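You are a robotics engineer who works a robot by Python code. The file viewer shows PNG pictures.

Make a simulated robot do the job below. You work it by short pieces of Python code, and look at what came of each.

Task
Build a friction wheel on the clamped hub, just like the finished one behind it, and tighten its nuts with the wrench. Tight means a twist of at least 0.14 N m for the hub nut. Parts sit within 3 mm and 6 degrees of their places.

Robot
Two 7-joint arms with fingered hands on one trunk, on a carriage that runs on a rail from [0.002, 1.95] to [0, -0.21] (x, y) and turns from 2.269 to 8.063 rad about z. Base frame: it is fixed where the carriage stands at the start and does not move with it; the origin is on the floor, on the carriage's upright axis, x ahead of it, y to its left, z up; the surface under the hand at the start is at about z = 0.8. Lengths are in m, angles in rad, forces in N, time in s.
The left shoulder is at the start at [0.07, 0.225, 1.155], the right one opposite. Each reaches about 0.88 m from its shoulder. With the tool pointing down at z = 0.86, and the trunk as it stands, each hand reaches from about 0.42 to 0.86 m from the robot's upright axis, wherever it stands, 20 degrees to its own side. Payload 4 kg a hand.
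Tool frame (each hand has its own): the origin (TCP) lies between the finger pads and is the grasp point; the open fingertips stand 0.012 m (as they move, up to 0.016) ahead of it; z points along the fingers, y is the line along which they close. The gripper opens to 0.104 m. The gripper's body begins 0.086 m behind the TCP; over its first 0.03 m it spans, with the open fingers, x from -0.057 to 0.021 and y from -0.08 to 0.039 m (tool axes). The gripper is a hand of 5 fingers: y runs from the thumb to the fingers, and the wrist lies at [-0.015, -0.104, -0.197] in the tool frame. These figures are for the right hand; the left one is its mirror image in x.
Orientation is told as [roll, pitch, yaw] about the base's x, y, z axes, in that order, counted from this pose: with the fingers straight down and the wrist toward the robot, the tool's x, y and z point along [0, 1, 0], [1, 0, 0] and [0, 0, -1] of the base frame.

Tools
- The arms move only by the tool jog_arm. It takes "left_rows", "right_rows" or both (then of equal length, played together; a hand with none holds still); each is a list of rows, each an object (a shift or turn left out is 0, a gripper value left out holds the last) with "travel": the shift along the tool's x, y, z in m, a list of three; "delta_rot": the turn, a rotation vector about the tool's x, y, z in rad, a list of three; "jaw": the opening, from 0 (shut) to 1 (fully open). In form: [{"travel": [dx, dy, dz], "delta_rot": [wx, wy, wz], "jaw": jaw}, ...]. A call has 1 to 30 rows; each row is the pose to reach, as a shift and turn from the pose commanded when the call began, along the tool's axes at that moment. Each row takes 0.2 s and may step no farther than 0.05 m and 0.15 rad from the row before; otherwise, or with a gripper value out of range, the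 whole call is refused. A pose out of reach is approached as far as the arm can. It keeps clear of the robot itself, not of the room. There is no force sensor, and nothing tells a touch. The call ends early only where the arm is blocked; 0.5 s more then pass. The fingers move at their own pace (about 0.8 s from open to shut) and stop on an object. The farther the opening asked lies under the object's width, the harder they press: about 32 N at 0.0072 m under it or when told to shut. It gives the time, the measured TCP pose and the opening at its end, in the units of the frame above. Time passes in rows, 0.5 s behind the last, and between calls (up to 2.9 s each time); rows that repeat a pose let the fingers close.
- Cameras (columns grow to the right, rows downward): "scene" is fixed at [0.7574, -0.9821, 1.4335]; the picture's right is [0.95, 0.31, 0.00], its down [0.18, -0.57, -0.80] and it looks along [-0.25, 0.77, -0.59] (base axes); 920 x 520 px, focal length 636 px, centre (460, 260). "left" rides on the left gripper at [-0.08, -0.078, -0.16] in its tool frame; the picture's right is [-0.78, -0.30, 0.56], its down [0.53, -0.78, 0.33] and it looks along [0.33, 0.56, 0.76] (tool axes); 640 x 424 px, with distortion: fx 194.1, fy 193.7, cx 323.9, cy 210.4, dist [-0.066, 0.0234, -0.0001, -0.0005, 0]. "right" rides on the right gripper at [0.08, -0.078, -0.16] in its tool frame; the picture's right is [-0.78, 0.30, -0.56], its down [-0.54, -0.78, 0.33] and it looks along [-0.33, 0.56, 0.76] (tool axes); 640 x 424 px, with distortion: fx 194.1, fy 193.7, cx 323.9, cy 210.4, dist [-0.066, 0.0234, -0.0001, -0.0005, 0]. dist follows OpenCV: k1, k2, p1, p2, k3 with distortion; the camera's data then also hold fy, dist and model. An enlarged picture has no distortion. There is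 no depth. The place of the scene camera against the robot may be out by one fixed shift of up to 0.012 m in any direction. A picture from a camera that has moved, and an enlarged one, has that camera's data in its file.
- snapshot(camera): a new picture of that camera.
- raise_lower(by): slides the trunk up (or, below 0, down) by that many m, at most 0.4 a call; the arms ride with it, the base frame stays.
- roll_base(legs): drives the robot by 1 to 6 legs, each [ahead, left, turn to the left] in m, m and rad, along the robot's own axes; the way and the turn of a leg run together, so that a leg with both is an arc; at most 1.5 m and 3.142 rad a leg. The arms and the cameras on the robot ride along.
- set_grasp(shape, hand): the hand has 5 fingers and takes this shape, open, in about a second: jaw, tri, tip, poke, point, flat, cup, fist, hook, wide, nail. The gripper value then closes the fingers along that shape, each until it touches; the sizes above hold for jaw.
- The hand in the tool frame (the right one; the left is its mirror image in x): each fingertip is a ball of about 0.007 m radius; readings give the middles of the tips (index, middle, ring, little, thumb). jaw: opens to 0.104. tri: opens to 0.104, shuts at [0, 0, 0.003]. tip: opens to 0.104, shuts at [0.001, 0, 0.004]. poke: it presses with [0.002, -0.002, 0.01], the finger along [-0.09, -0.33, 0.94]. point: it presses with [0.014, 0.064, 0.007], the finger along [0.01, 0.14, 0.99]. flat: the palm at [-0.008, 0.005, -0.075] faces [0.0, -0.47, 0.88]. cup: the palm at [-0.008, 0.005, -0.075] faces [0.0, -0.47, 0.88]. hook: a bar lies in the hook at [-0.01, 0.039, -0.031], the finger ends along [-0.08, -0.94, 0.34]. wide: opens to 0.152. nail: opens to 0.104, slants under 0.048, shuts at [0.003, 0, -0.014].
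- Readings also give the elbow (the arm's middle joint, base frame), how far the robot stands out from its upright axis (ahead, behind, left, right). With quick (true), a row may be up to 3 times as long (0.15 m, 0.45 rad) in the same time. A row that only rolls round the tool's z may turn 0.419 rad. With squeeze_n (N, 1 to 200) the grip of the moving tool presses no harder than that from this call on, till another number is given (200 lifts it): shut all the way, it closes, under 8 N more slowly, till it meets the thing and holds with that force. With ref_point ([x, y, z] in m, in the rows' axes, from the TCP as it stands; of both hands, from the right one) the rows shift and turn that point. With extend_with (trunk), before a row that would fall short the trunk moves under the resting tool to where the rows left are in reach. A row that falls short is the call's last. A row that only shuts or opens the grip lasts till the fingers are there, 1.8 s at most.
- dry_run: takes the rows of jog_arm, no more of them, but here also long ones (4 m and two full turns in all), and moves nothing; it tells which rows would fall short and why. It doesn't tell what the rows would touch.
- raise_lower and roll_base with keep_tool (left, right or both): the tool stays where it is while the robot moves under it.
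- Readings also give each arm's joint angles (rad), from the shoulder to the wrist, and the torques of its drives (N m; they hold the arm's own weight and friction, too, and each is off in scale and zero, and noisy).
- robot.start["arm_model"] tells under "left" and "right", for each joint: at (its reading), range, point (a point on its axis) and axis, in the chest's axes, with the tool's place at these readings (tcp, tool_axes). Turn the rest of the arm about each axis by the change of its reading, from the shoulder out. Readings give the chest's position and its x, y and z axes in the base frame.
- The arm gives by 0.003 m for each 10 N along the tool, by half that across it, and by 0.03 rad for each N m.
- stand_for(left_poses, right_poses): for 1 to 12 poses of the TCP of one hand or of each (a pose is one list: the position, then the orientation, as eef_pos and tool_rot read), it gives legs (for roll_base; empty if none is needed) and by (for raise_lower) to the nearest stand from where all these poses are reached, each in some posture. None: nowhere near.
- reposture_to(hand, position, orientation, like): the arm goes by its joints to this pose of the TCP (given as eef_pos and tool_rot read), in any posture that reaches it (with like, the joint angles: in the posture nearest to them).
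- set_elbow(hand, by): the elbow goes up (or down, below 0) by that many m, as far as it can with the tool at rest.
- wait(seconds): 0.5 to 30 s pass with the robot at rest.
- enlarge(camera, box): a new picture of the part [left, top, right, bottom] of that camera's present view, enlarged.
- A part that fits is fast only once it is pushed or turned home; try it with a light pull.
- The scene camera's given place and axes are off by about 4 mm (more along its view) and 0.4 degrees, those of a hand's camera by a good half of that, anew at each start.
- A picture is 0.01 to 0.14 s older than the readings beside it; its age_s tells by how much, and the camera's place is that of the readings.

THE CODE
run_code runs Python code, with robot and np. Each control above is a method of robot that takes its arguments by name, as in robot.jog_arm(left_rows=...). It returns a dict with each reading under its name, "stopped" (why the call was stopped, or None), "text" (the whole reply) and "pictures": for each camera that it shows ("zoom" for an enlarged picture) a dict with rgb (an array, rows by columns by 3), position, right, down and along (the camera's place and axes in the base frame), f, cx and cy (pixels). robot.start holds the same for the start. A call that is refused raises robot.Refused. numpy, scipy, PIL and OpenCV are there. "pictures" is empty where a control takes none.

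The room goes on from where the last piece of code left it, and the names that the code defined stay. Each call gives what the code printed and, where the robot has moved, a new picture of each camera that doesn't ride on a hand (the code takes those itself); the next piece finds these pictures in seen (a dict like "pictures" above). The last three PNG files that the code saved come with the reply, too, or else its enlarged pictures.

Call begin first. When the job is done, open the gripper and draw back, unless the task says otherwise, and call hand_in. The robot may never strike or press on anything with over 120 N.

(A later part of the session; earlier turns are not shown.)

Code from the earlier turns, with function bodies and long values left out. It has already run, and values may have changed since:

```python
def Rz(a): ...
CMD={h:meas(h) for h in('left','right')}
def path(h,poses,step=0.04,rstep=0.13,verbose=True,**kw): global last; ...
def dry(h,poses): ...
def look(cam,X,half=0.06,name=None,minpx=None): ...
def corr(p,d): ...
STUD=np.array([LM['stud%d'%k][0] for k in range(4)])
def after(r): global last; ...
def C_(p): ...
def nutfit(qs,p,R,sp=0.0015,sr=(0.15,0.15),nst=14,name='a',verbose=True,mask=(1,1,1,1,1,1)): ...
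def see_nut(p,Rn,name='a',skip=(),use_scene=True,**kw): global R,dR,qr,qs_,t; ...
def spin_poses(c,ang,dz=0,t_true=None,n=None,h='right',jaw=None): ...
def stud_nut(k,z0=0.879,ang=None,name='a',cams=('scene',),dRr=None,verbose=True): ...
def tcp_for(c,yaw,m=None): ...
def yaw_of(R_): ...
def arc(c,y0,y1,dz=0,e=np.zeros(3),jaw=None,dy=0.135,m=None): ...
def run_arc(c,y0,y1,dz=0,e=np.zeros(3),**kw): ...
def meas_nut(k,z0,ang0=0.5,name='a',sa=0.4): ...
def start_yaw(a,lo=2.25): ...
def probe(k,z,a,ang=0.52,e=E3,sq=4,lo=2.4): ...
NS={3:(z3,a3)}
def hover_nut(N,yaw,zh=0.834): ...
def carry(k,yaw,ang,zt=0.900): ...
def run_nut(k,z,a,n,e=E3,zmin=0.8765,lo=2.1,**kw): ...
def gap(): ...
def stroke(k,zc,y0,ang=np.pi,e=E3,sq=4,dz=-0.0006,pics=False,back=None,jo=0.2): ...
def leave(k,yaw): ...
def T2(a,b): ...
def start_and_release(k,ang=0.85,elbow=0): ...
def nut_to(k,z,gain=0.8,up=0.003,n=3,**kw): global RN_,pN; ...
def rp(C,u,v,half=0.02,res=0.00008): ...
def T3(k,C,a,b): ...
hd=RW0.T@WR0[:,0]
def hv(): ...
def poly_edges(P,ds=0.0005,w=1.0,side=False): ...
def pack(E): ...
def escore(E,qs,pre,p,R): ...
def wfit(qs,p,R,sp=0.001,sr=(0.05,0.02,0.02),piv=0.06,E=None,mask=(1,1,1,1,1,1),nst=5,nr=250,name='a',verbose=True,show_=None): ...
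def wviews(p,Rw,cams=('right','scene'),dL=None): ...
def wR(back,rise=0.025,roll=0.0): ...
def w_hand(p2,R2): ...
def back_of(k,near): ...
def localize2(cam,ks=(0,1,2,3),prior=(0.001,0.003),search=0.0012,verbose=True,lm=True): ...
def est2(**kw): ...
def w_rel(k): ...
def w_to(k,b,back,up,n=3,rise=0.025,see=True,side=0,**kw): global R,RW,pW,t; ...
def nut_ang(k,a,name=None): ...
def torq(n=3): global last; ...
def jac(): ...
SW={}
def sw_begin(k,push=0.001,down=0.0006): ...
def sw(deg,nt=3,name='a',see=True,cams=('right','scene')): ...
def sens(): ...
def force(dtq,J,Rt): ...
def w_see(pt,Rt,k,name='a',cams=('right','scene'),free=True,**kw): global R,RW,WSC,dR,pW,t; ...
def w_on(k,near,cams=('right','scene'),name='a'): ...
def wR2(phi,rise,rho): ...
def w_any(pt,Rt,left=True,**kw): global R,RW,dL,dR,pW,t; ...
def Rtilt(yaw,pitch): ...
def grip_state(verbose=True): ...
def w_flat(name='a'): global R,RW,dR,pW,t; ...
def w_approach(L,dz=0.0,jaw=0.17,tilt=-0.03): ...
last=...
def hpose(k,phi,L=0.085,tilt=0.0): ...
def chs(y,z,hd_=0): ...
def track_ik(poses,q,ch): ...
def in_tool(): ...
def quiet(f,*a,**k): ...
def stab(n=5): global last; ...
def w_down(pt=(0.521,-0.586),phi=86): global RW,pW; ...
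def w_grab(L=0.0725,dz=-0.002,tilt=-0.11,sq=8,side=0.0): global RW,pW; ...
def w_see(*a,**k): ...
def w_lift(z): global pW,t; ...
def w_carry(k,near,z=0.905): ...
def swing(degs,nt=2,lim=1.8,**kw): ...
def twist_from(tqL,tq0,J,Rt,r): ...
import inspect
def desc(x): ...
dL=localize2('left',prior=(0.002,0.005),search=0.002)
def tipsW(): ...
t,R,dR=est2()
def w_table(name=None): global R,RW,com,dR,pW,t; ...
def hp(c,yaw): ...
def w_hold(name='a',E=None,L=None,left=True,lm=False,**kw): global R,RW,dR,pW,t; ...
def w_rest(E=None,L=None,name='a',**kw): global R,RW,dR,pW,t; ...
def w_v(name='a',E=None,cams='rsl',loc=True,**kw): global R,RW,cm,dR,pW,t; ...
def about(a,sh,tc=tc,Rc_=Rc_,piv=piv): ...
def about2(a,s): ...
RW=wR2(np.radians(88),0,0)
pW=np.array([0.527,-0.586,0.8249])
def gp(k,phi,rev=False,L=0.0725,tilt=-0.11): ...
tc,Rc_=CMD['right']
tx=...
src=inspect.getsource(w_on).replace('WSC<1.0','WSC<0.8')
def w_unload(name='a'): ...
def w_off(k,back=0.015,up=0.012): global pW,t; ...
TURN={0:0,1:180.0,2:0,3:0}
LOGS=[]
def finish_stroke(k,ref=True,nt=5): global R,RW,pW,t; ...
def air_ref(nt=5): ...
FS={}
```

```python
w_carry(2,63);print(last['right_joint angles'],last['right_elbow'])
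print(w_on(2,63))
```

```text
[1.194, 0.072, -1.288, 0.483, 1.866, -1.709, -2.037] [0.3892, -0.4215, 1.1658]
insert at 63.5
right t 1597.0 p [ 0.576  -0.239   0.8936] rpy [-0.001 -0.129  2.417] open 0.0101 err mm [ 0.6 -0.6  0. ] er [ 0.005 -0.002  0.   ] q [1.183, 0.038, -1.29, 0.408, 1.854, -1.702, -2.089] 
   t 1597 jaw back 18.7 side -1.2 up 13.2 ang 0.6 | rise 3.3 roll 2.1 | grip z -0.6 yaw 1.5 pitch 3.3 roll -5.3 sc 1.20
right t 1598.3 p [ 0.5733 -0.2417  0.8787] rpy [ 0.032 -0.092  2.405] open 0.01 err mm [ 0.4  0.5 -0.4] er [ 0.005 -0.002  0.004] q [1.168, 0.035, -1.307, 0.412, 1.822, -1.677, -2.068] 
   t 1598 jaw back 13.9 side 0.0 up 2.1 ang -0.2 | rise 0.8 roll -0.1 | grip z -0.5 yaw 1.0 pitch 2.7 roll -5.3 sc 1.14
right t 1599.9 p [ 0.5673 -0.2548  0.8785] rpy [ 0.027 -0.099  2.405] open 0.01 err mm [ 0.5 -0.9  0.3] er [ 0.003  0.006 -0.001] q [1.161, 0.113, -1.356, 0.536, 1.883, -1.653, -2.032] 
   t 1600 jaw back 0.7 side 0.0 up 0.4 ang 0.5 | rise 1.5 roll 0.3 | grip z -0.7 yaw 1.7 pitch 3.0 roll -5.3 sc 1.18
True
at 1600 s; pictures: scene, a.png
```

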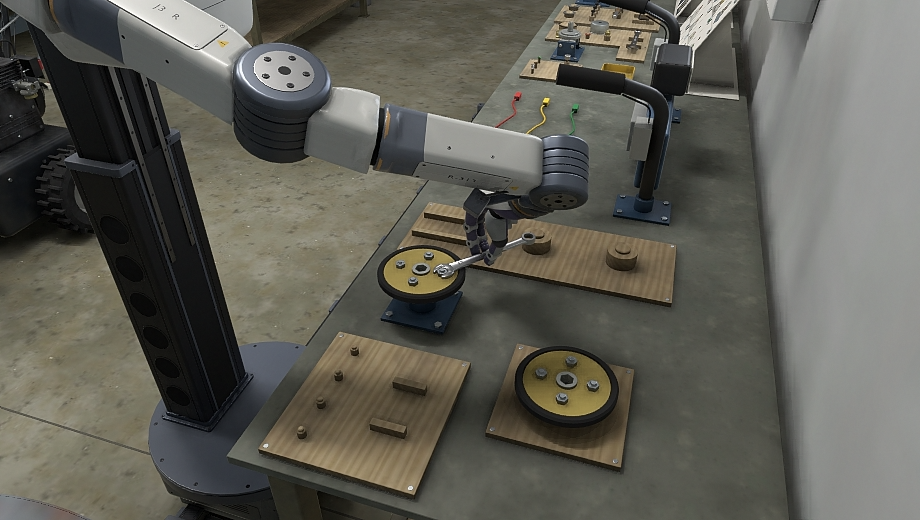

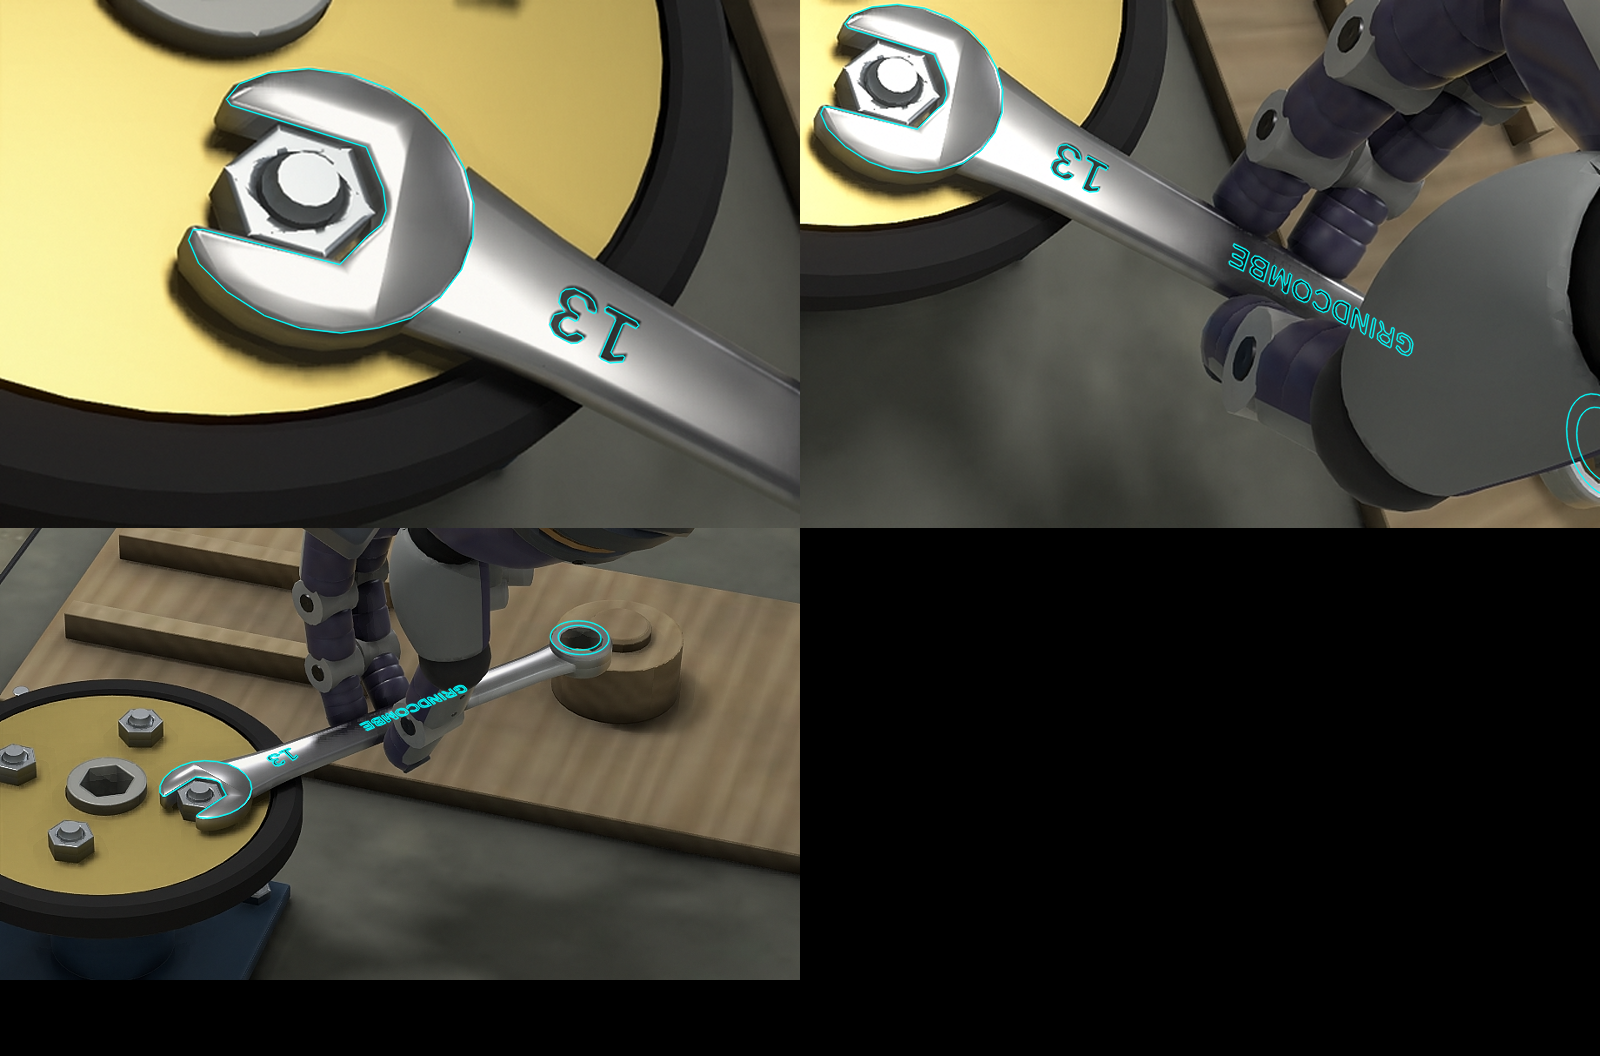

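```python
def wviews(p,Rw,cams=('right','scene')):
    qs=[]
    for c in cams:
        if c=='scene': qs+=[C_(look('scene',p+Rw@(hd*0.07),0.075,minpx=40))]
        elif c=='left': qs+=[corr(look('left',p+Rw@(hd*0.07),0.09,minpx=30),dL)]
        else: qs+=[corr(look(c,p+Rw@(hd*0.008),0.024,minpx=30),dR),corr(look(c,p+Rw@(hd*0.055),0.045,minpx=30),dR)]
    return qs
sw_begin(2,push=0.0004,down=0.0002); swing([4,12,20,28,36,44,52,60],nt=1,lim=3.5)
```

```text
t 1602 jaw back 0.8 side 0.2 up 0.1 ang -3.8 | rise 1.1 roll 0.1 | grip z -0.1 yaw 1.6 pitch 2.6 roll -5.5 sc 1.14
== cmd 4.0 hand 4.2 wrench 4.3 nut 2.4 tq [19.23 -0.28  4.98  1.76  0.9  -0.7   0.03] sd [0.05 0.19 0.08 0.27 0.02 0.03 0.02] tips [ 10.8  10.4 -12.9] lag mm -0.3
   t 1604 jaw back 0.8 side -0.1 up 0.2 ang -11.9 | rise 1.8 roll 1.0 | grip z -0.3 yaw 1.2 pitch 3.4 roll -4.5 sc 1.08
== cmd 12.0 hand 11.9 wrench 12.4 nut 10.7 tq [19.37  0.38  5.58  1.78  0.94 -0.51  0.07] sd [0.21 0.12 0.21 0.07 0.01 0.   0.05] tips [  9.9  10.7 -13.8] lag mm 0.1
   t 1606 jaw back 0.7 side -0.1 up 0.1 ang -19.8 | rise 1.3 roll 1.2 | grip z -0.6 yaw 1.2 pitch 3.0 roll -4.1 sc 1.06
== cmd 20.0 hand 19.8 wrench 20.3 nut 18.5 tq [18.33  0.48  6.26  2.15  0.96 -0.47  0.08] sd [0.2  0.22 0.16 0.27 0.04 0.01 0.01] tips [ 10.4  10.7 -13.4] lag mm 0.2
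   t 1609 jaw back 0.7 side -0.2 up 0.0 ang -27.6 | rise 1.4 roll 0.8 | grip z -0.4 yaw 1.7 pitch 3.0 roll -4.5 sc 1.09
== cmd 28.0 hand 28.1 wrench 28.1 nut 27.1 tq [18.55  1.14  6.98  2.28  1.04 -0.15  0.03] sd [0.15 0.17 0.12 0.17 0.04 0.09 0.05] tips [ 11.2  10.7 -13.4] lag mm 0.2
   t 1611 jaw back 0.8 side 0.4 up 0.0 ang 24.1 | rise 1.2 roll 0.3 | grip z -0.5 yaw 1.3 pitch 3.0 roll -5.0 sc 1.14
== cmd 36.0 hand 36.0 wrench 36.4 nut 34.6 tq [18.58  1.66  7.11  2.2   1.    0.08  0.04] sd [0.38 0.02 0.19 0.12 0.01 0.04 0.01] tips [ 10.4  10.7 -13.4] lag mm -0.1
   t 1614 jaw back 0.9 side 0.1 up 0.3 ang 17.0 | rise 1.2 roll -0.1 | grip z -0.3 yaw 2.3 pitch 2.6 roll -5.5 sc 1.15
== cmd 44.0 hand 44.1 wrench 43.5 nut 41.1 tq [17.98  1.95  7.9   2.08  0.9   0.28  0.01] sd [0.24 0.27 0.02 0.07 0.04 0.06 0.01] tips [ 10.7  12.3 -13.4] lag mm 0.2
   t 1616 jaw back 0.9 side -0.1 up 0.3 ang 8.8 | rise 1.1 roll -0.1 | grip z -0.4 yaw 1.7 pitch 2.7 roll -5.4 sc 1.13
== cmd 52.0 hand 51.8 wrench 51.7 nut 49.4 tq [17.2   2.74  7.82  2.28  0.8   0.11  0.03] sd [0.34 0.49 0.19 0.25 0.03 0.06 0.01] tips [ 10.7  11.8 -13.4] lag mm -0.0
   t 1619 jaw back 0.8 side -0.2 up 0.4 ang 1.4 | rise 1.6 roll -0.1 | grip z -0.5 yaw 2.3 pitch 3.1 roll -5.3 sc 1.11
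== cmd 60.0 hand 59.8 wrench 59.1 nut 56.7 tq [16.65  3.21  7.93  2.38  0.82 -0.01  0.02] sd [0.   0.48 0.12 0.1  0.01 0.1  0.01] tips [ 11.   10.1 -13.4] lag mm 0.8
at 1619 s; pictures: scene, a.png
```

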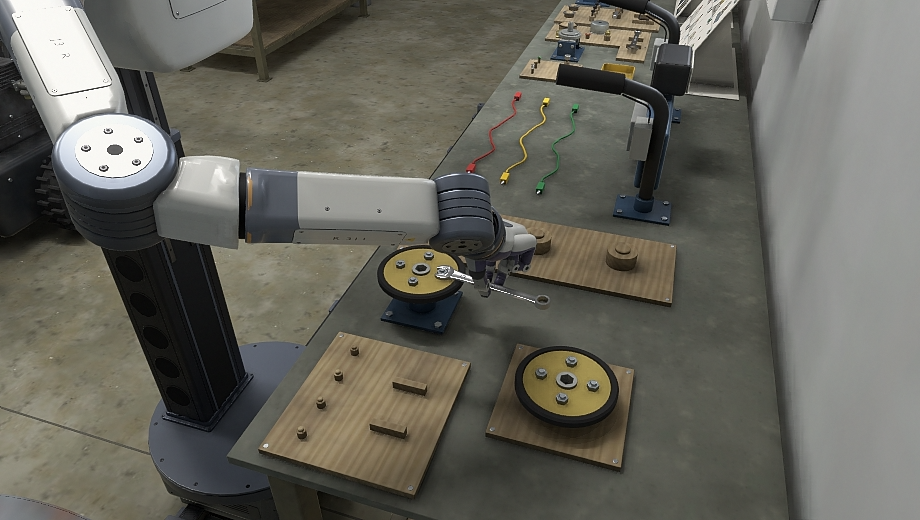

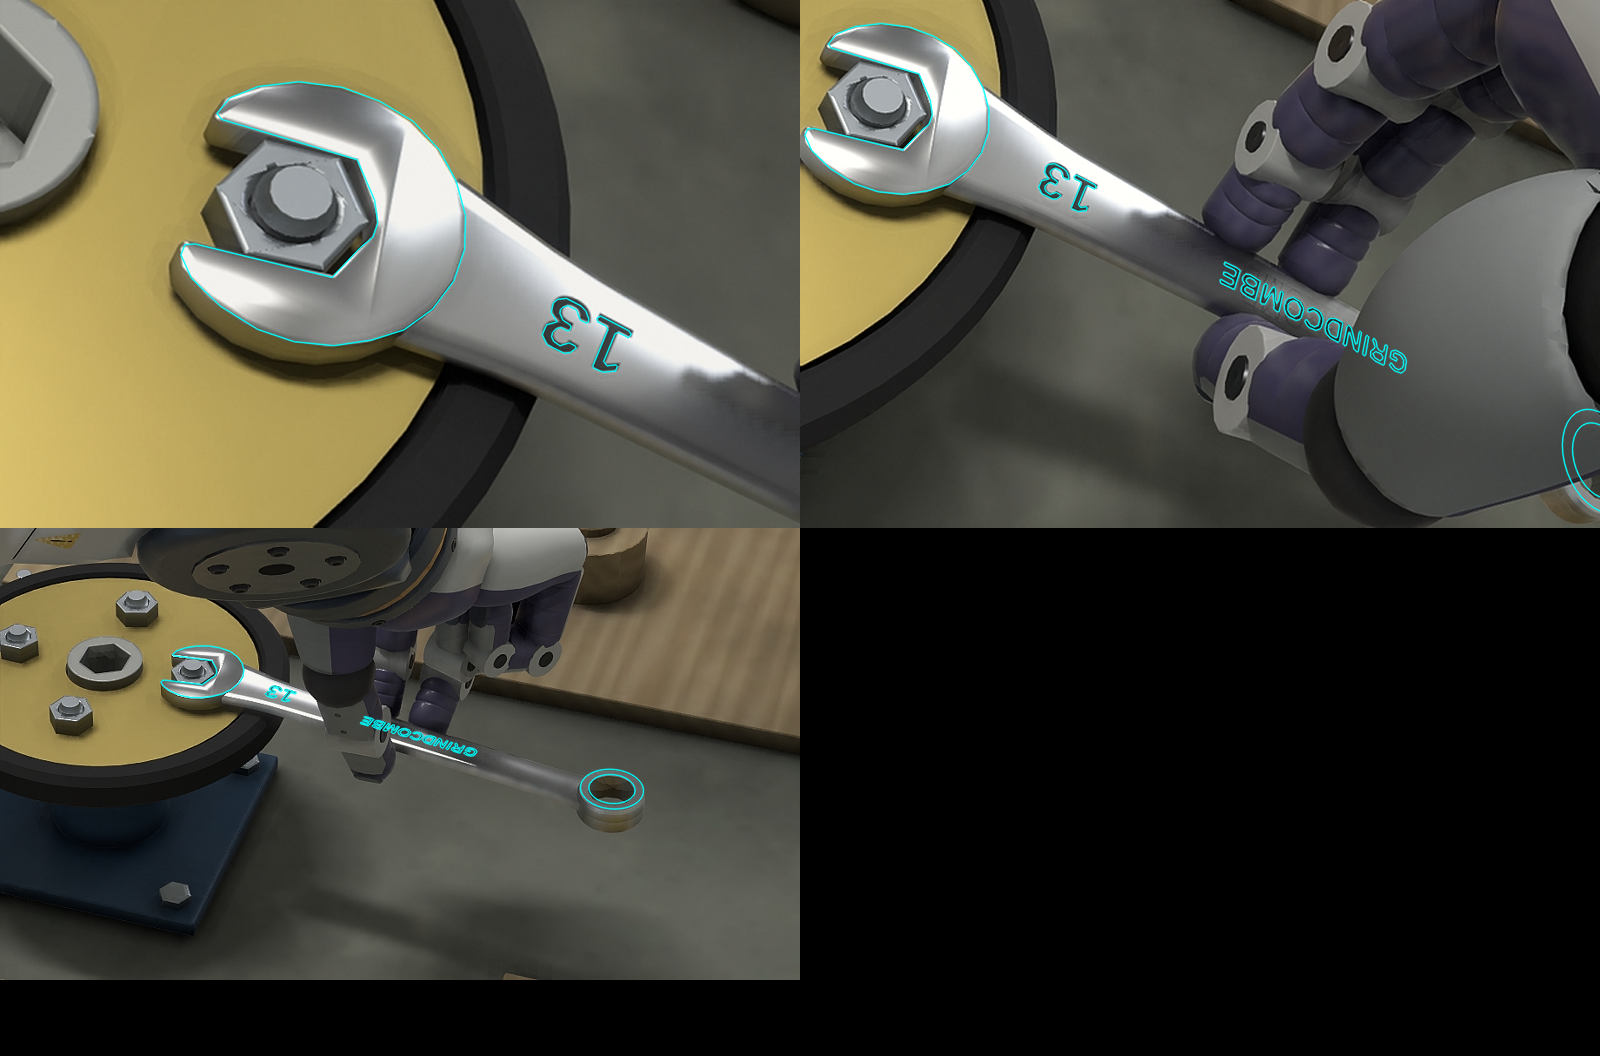

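```python
dL=quiet(localize2,'left',prior=(0.002,0.005),search=0.002)
swing([68,76,84,92,100,108,116,122],nt=1,lim=3.5,cams=('right','scene','left'))
```

```text
t 1621 jaw back 0.8 side -0.3 up 0.3 ang -6.8 | rise 1.2 roll -0.4 | grip z -0.6 yaw 2.0 pitch 2.8 roll -5.5 sc 1.15
== cmd 68.0 hand 67.7 wrench 67.3 nut 65.1 tq [16.08  3.4   7.91  2.36  0.76  0.19  0.06] sd [0.39 0.47 0.32 0.31 0.05 0.   0.02] tips [ 11.   11.  -13.4] lag mm 0.6
   t 1624 jaw back 0.7 side -0.3 up 0.2 ang -14.4 | rise 1.1 roll -0.2 | grip z -0.4 yaw 2.9 pitch 2.5 roll -5.3 sc 1.14
== cmd 76.0 hand 76.1 wrench 74.9 nut 72.8 tq [15.04  4.3   8.57  2.02  0.46  0.44 -0.  ] sd [0.32 0.19 0.12 0.07 0.05 0.06 0.02] tips [ 10.5  12.2 -13.1] lag mm 1.0
   t 1626 jaw back 0.6 side -0.3 up 0.3 ang -22.2 | rise 1.1 roll -0.5 | grip z -0.4 yaw 3.0 pitch 2.4 roll -5.9 sc 1.10
== cmd 84.0 hand 84.0 wrench 82.7 nut 79.5 tq [14.58  5.01  8.45  1.46  0.2   0.52  0.  ] sd [0.24 0.21 0.17 0.15 0.05 0.08 0.02] tips [ 10.5  12.2 -13.1] lag mm 1.1
   t 1629 jaw back 0.5 side -0.6 up 0.6 ang -29.8 | rise 0.7 roll -1.1 | grip z -0.4 yaw 3.5 pitch 2.1 roll -6.5 sc 1.12
== cmd 92.0 hand 92.2 wrench 90.3 nut 87.1 tq [13.93  5.16  8.49  1.58  0.18  0.48 -0.02] sd [0.46 0.15 0.09 0.24 0.03 0.08 0.01] tips [ 10.5  12.1 -13.1] lag mm 1.4
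   t 1631 jaw back 0.7 side 0.1 up 0.5 ang 22.4 | rise 1.2 roll -0.6 | grip z -0.3 yaw 3.6 pitch 2.5 roll -6.0 sc 1.12
== cmd 100.0 hand 100.1 wrench 98.1 nut 95.2 tq [13.23  5.3   8.34  2.37  0.12  0.38  0.  ] sd [0.29 0.68 0.04 0.04 0.1  0.12 0.01] tips [ 10.8  12.1 -11.5] lag mm 1.5
   t 1634 jaw back 0.8 side 0.1 up 0.3 ang 14.8 | rise 1.0 roll 0.3 | grip z -0.3 yaw 3.9 pitch 2.4 roll -5.5 sc 1.14
== cmd 108.0 hand 107.9 wrench 105.7 nut 103.1 tq [12.06  5.65  7.84  2.94  0.14  0.28  0.01] sd [0.05 0.24 0.04 0.01 0.04 0.06 0.03] tips [ 11.6  12.1 -12.2] lag mm 1.8
   t 1636 jaw back 0.8 side -0.1 up 0.4 ang 6.3 | rise 1.1 roll -0.2 | grip z -0.2 yaw 3.4 pitch 2.5 roll -5.3 sc 1.14
== cmd 116.0 hand 115.9 wrench 114.2 nut 110.5 tq [11.14  5.12  7.62  3.5   0.1   0.23  0.04] sd [0.09 0.34 0.17 0.06 0.02 0.07 0.02] tips [ 11.3  12.1 -12.2] lag mm 1.1
   t 1638 jaw back 0.7 side -0.1 up 0.3 ang 0.9 | rise 1.2 roll -0.2 | grip z -0.2 yaw 4.1 pitch 2.6 roll -5.6 sc 1.12
== cmd 122.0 hand 122.1 wrench 119.6 nut 115.8 tq [10.8   5.8   7.42  3.72 -0.02  0.06 -0.04] sd [0.13 0.03 0.04 0.04 0.03 0.06 0.02] tips [ 11.3  12.1 -12.3] lag mm 1.8
at 1638 s; pictures: scene, a.png
```

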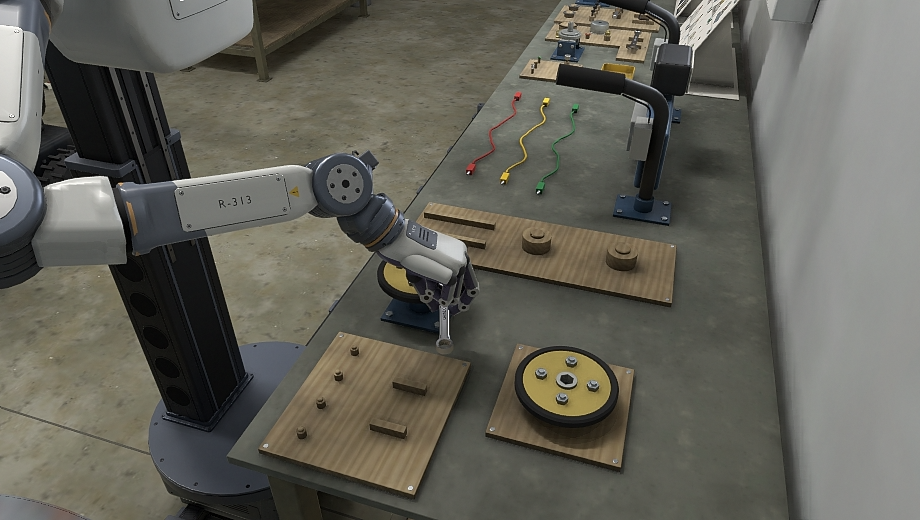

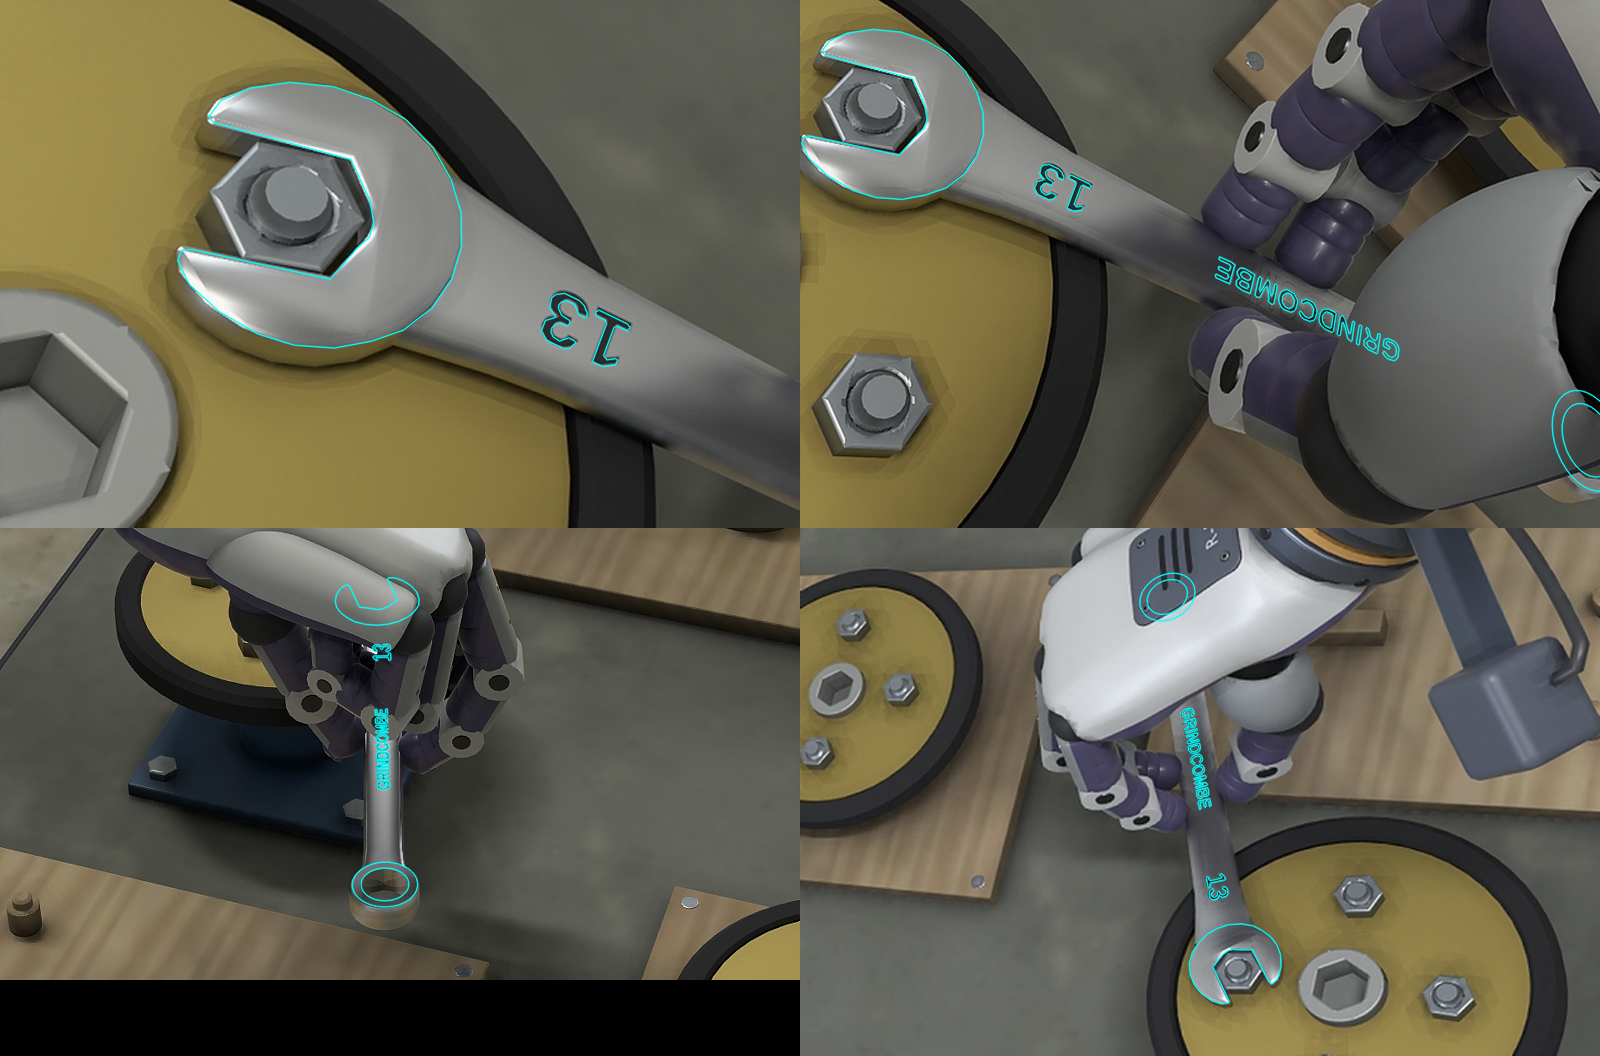

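```python
finish_stroke(2)
```

```text
loaded [11.03  5.96  7.29  3.34  0.04  0.12 -0.  ]
   jaw ahead of nut 3.3, wrench lag 2.4
   t 1643 jaw back 0.7 side -0.3 up -0.1 ang 4.7 | rise 1.3 roll 1.8 | grip z -0.2 yaw 2.6 pitch 2.7 roll -3.3 sc 1.08
== cmd 116.3 hand 116.7 wrench 115.8 nut 114.5 tq [12.23  4.58  8.4   2.8  -0.2   0.74  0.08] sd [0.05 0.13 0.12 0.2  0.04 0.05 0.04] tips [ 11.3  11.1 -13.4] lag mm 0.4
   jaw ahead of nut 0.7, wrench lag 0.5
   t 1644 jaw back 2.9 side -0.3 up -0.1 ang -0.7 | rise 1.1 roll 1.1 | grip z -0.3 yaw 2.5 pitch 2.8 roll -4.0 sc 1.16
   t 1646 jaw back 15.3 side 0.2 up 13.1 ang -1.2 | rise 0.1 roll 0.3 | grip z 0.1 yaw 1.8 pitch 1.6 roll -4.9 sc 1.15
nut [ 0.5203 -0.3113  0.8769] n [0. 0. 1.] tilt 0.0 ang 11.6 score 0.04
nut now 11.6, total 116
free   [12.41  5.08  8.39  3.32 -0.26  0.61  0.01]
   t 1652 jaw back 0.6 side -0.1 up 16.5 ang 21.3 | rise 0.5 roll 1.3 | grip z -0.2 yaw 2.4 pitch 2.1 roll -3.9 sc 1.17
force tool [-0.46 -3.46 -0.2 ] twist 0.255 +- 0.023 N m resid [-0.01  0.1  -0.05 -0.   -0.01 -0.01  0.04]
at 1652 s; pictures: scene, a.png, b.png
```

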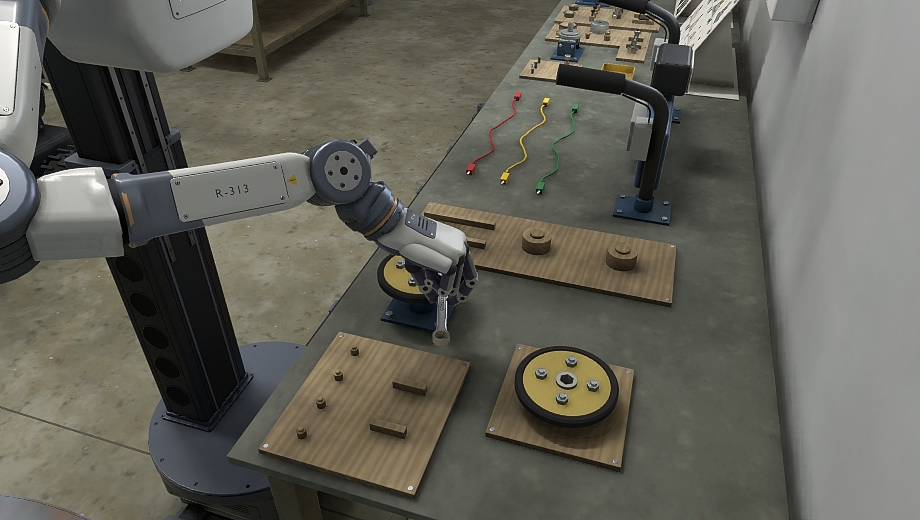

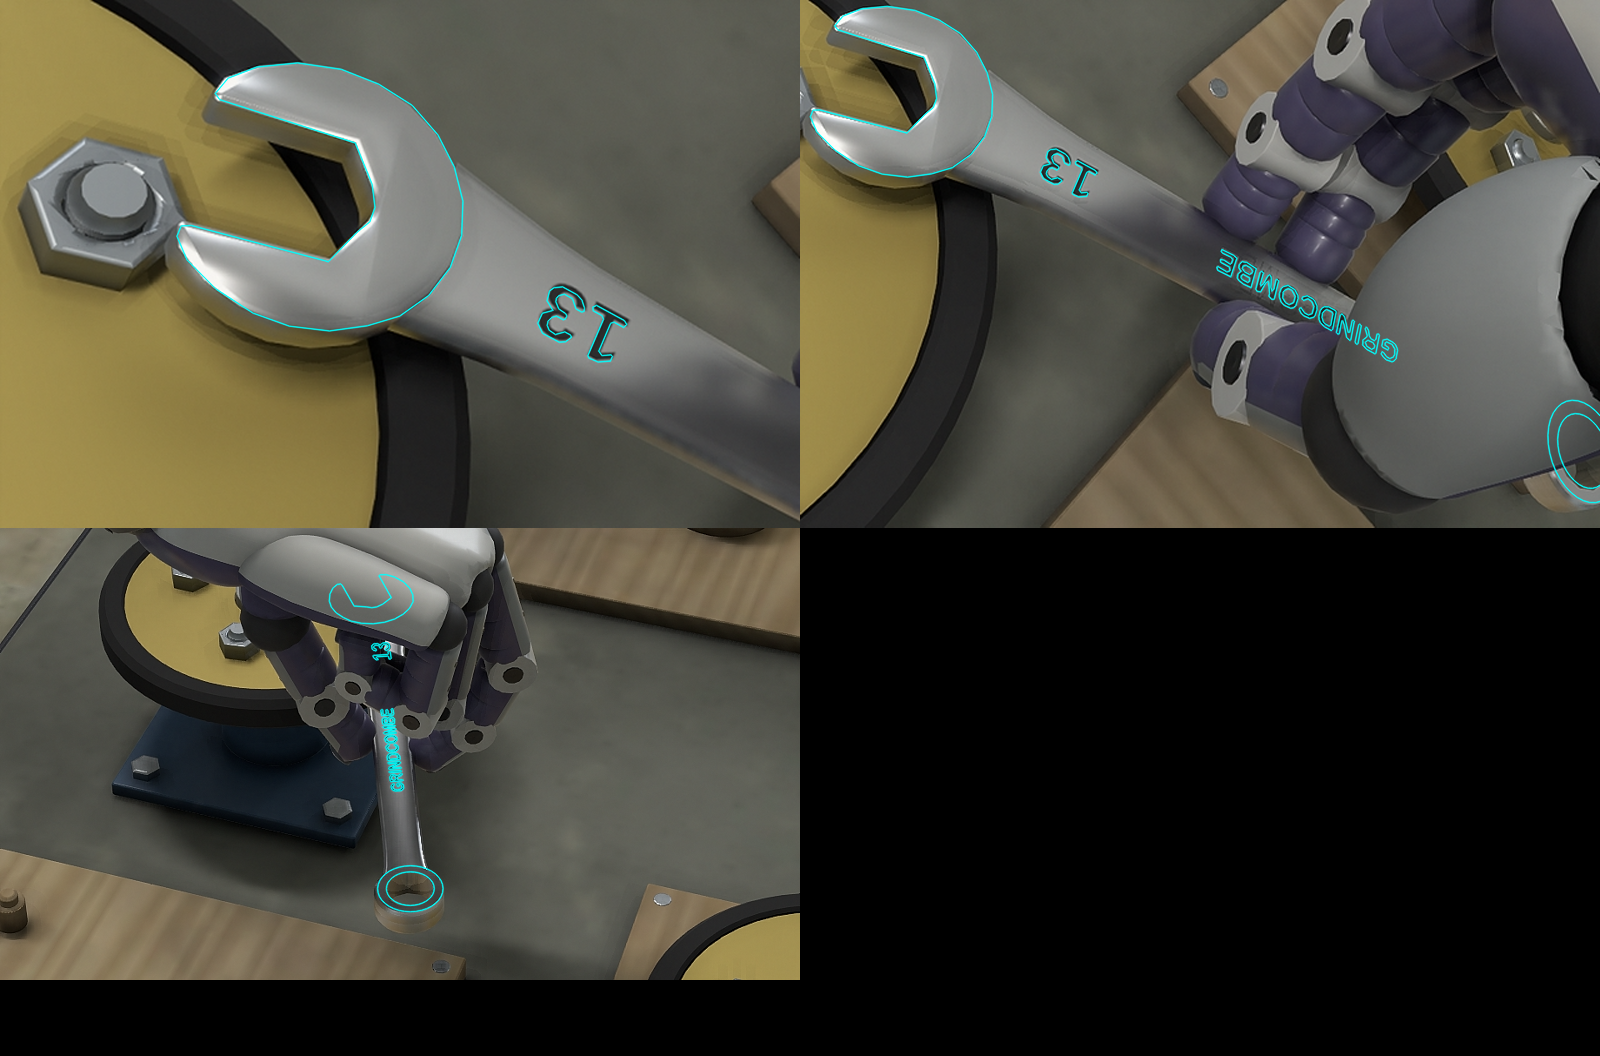

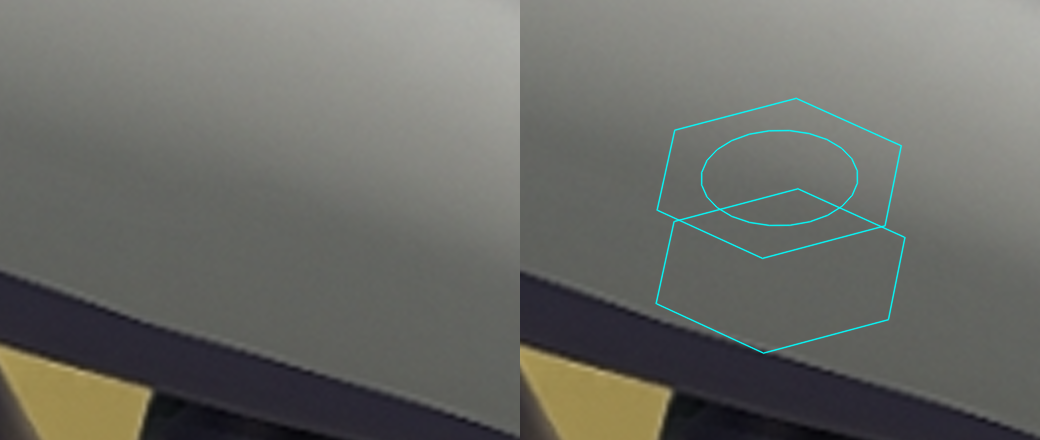

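```python
NS[2]=(0.875,SW['an']%(np.pi/3));print({k:(round(v[0],4),round(np.degrees(v[1]),1)) for k,v in NS.items()})
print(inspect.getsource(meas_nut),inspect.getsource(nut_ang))
src=inspect.getsource(w_off).replace("z,a=meas_nut(k,0.875,NS[k][1],name='b',sa=0.1);NS[k]=(z,a);return True","return True");exec(src)
for lo in (-140,-160,-180):
    P=[(*gp(3,np.radians(a)),None,1) for a in np.linspace(-68,lo,6)]
    print(lo,dry('right',P).split('\n')[0][:300])
print(last['right_joint angles'],last['right_elbow'])
```

```text
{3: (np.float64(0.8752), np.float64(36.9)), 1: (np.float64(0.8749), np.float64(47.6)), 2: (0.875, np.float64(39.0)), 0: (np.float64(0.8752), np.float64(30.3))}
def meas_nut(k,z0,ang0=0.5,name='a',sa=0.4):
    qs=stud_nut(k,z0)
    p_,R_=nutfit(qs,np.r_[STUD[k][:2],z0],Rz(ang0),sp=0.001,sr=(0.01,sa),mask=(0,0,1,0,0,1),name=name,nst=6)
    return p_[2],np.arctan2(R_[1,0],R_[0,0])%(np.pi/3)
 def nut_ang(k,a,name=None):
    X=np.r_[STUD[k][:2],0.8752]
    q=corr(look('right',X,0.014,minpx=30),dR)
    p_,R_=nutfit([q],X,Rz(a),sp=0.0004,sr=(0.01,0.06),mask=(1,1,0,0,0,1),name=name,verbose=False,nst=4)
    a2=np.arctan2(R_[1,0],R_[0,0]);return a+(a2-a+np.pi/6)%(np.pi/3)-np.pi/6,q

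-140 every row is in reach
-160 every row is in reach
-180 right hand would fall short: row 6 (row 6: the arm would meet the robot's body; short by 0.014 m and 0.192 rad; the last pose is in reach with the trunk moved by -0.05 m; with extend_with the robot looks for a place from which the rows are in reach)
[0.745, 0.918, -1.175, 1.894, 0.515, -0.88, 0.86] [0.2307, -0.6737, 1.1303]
at 1652 s; pictures: scene
```

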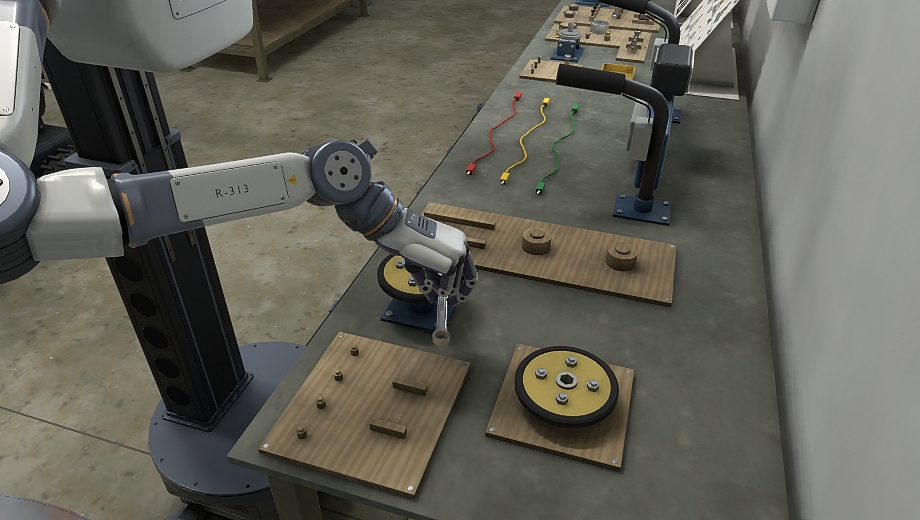

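```python
CAM3=('right','scene','left')
w_carry(3,-53,z=0.895);dL=quiet(localize2,'left',prior=(0.002,0.005),search=0.002)
print(w_on(3,-53,cams=CAM3))
```

```text
insert at -53.1
right t 1656.1 p [ 0.5281 -0.4229  0.8942] rpy [ 0.014 -0.074  0.345] open 0.0109 err mm [-0.5 -0.3 -0.4] er [ 0.007 -0.001 -0.001] q [0.735, 1.052, -1.183, 1.923, 0.623, -0.77, 0.738] 
   t 1656 jaw back 17.5 side 2.6 up 15.7 ang -1.9 | rise 2.3 roll -1.5 | grip z -0.5 yaw 0.9 pitch 3.1 roll -5.9 sc 1.17
right t 1657.4 p [ 0.5272 -0.4199  0.8788] rpy [ 0.031 -0.094  0.378] open 0.0109 err mm [ 0.5  0.7 -0.4] er [ 0.006  0.006 -0.001] q [0.703, 1.051, -1.192, 1.892, 0.611, -0.682, 0.71] 
   t 1657 jaw back 13.5 side -0.1 up 0.7 ang 0.1 | rise 1.5 roll 0.2 | grip z -0.4 yaw 0.8 pitch 3.3 roll -5.4 sc 1.11
right t 1659.0 p [ 0.5187 -0.4101  0.8782] rpy [ 0.031 -0.094  0.378] open 0.0109 err mm [-0.3  0.2 -0.7] er [0.007 0.002 0.001] q [0.71, 1.045, -1.215, 1.92, 0.565, -0.702, 0.763] 
   t 1659 jaw back 1.5 side 0.2 up -0.0 ang 0.1 | rise 1.7 roll 0.3 | grip z -0.2 yaw 0.9 pitch 3.6 roll -5.2 sc 1.18
True
at 1659 s; pictures: scene, a.png
```

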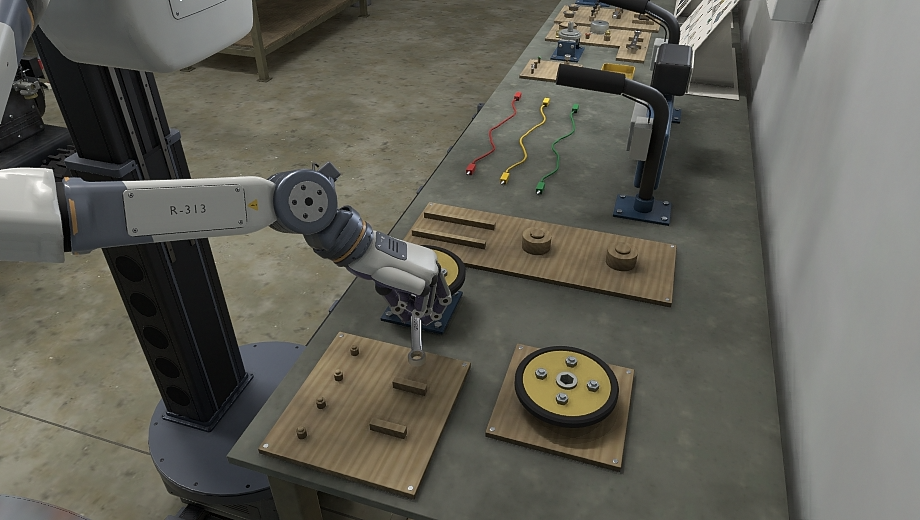

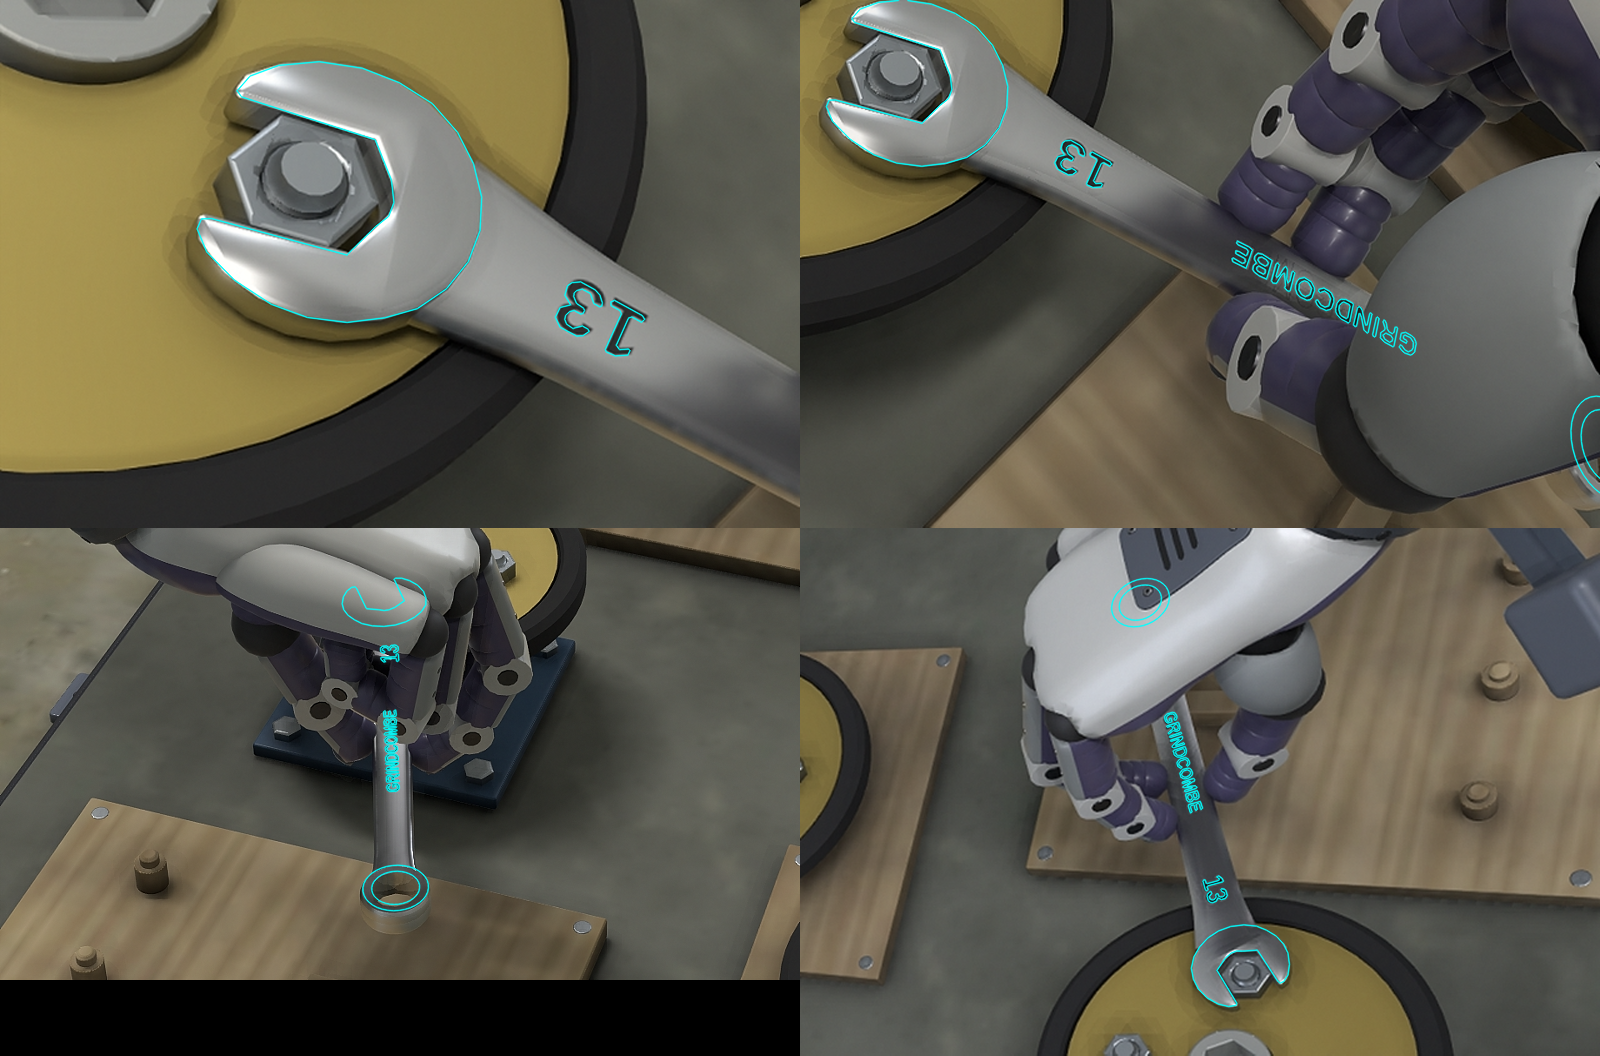

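```python
sw_begin(3,push=0.001,down=0.0); swing([4,12,22,32,42,52,62,72,80],nt=1,lim=3.5,cams=CAM3)
```

```text
t 1661 jaw back 0.7 side -0.1 up 0.2 ang -4.3 | rise 1.8 roll -0.2 | grip z 0.0 yaw 0.2 pitch 3.4 roll -5.3 sc 1.13
== cmd 4.0 hand 3.8 wrench 4.4 nut 2.3 tq [11.18  6.38  8.06  3.53 -0.09  0.63  0.02] sd [0.08 0.   0.09 0.18 0.03 0.04 0.06] tips [ 11.3  10.8 -12.2] lag mm -0.4
   t 1663 jaw back 0.7 side -0.2 up 0.2 ang -12.0 | rise 1.8 roll -0.2 | grip z -0.2 yaw 0.6 pitch 3.3 roll -5.3 sc 1.13
== cmd 12.0 hand 11.8 wrench 12.1 nut 10.1 tq [10.48  6.48  7.87  3.16 -0.42  0.44  0.02] sd [0.01 0.17 0.06 0.12 0.01 0.08 0.01] tips [ 11.3  10.8 -12.2] lag mm 0.1
   t 1666 jaw back 0.9 side -0.5 up 0.0 ang -22.6 | rise 1.1 roll -0.3 | grip z -0.4 yaw 0.1 pitch 2.8 roll -5.5 sc 1.13
== cmd 22.0 hand 22.0 wrench 22.7 nut 20.7 tq [ 9.54  5.96  7.32  4.27 -0.4   0.41  0.04] sd [0.22 0.25 0.09 0.27 0.03 0.07 0.01] tips [ 11.3  10.8 -12.2] lag mm -0.9
   t 1669 jaw back 1.0 side 0.4 up -0.1 ang 28.3 | rise 1.5 roll -0.2 | grip z -0.4 yaw 1.2 pitch 3.2 roll -5.5 sc 1.14
== cmd 32.0 hand 32.1 wrench 31.8 nut 29.4 tq [ 9.34  5.56  6.9   4.53 -0.41  0.36  0.05] sd [0.45 0.31 0.19 0.07 0.05 0.11 0.02] tips [ 11.3  12.3 -12.2] lag mm 0.2
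   t 1672 jaw back 1.0 side 0.2 up -0.0 ang 18.2 | rise 1.7 roll -0.1 | grip z -0.3 yaw 0.8 pitch 3.1 roll -5.4 sc 1.14
== cmd 42.0 hand 41.9 wrench 41.9 nut 38.2 tq [ 8.68  5.38  6.28  4.49 -0.47 -0.02 -0.01] sd [0.17 0.11 0.24 0.01 0.07 0.04 0.02] tips [ 11.3  12.3 -13.2] lag mm -0.0
   t 1674 jaw back 1.1 side 0.0 up -0.0 ang 8.3 | rise 2.4 roll 0.1 | grip z -0.0 yaw 1.4 pitch 3.7 roll -5.1 sc 1.13
== cmd 52.0 hand 52.2 wrench 51.8 nut 49.2 tq [ 8.68  4.7   6.02  4.74 -0.44 -0.1   0.02] sd [0.02 0.16 0.04 0.27 0.01 0.08 0.01] tips [ 11.3  12.3 -13.2] lag mm 0.2
   t 1677 jaw back 1.1 side -0.2 up -0.1 ang -1.9 | rise 1.8 roll 0.1 | grip z -0.0 yaw 0.9 pitch 3.2 roll -5.1 sc 1.14
== cmd 62.0 hand 62.0 wrench 62.0 nut 59.7 tq [ 8.24  4.08  5.06  4.48 -0.17 -0.55 -0.04] sd [0.12 0.12 0.14 0.1  0.07 0.02 0.01] tips [ 10.9  12.3 -13.2] lag mm -0.1
   t 1680 jaw back 1.1 side -0.4 up -0.1 ang -11.5 | rise 1.9 roll 0.3 | grip z 0.1 yaw 1.5 pitch 3.1 roll -4.9 sc 1.12
== cmd 72.0 hand 72.2 wrench 71.6 nut 68.9 tq [ 8.3   2.27  4.82  4.81 -0.16 -0.45  0.  ] sd [0.   0.19 0.09 0.11 0.04 0.04 0.03] tips [ 10.9  12.3 -13.2] lag mm 0.3
   t 1683 jaw back 1.0 side -0.4 up -0.1 ang -18.9 | rise 1.7 roll 0.3 | grip z 0.2 yaw 1.9 pitch 2.7 roll -5.0 sc 1.09
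== cmd 80.0 hand 80.0 wrench 79.0 nut 75.6 tq [ 6.28  0.04  2.64  5.36 -0.18 -0.45 -0.06] sd [0.04 0.01 0.24 0.08 0.01 0.04 0.04] tips [ 11.3  12.3 -12.9] lag mm 1.0
at 1683 s; pictures: scene, a.png
```

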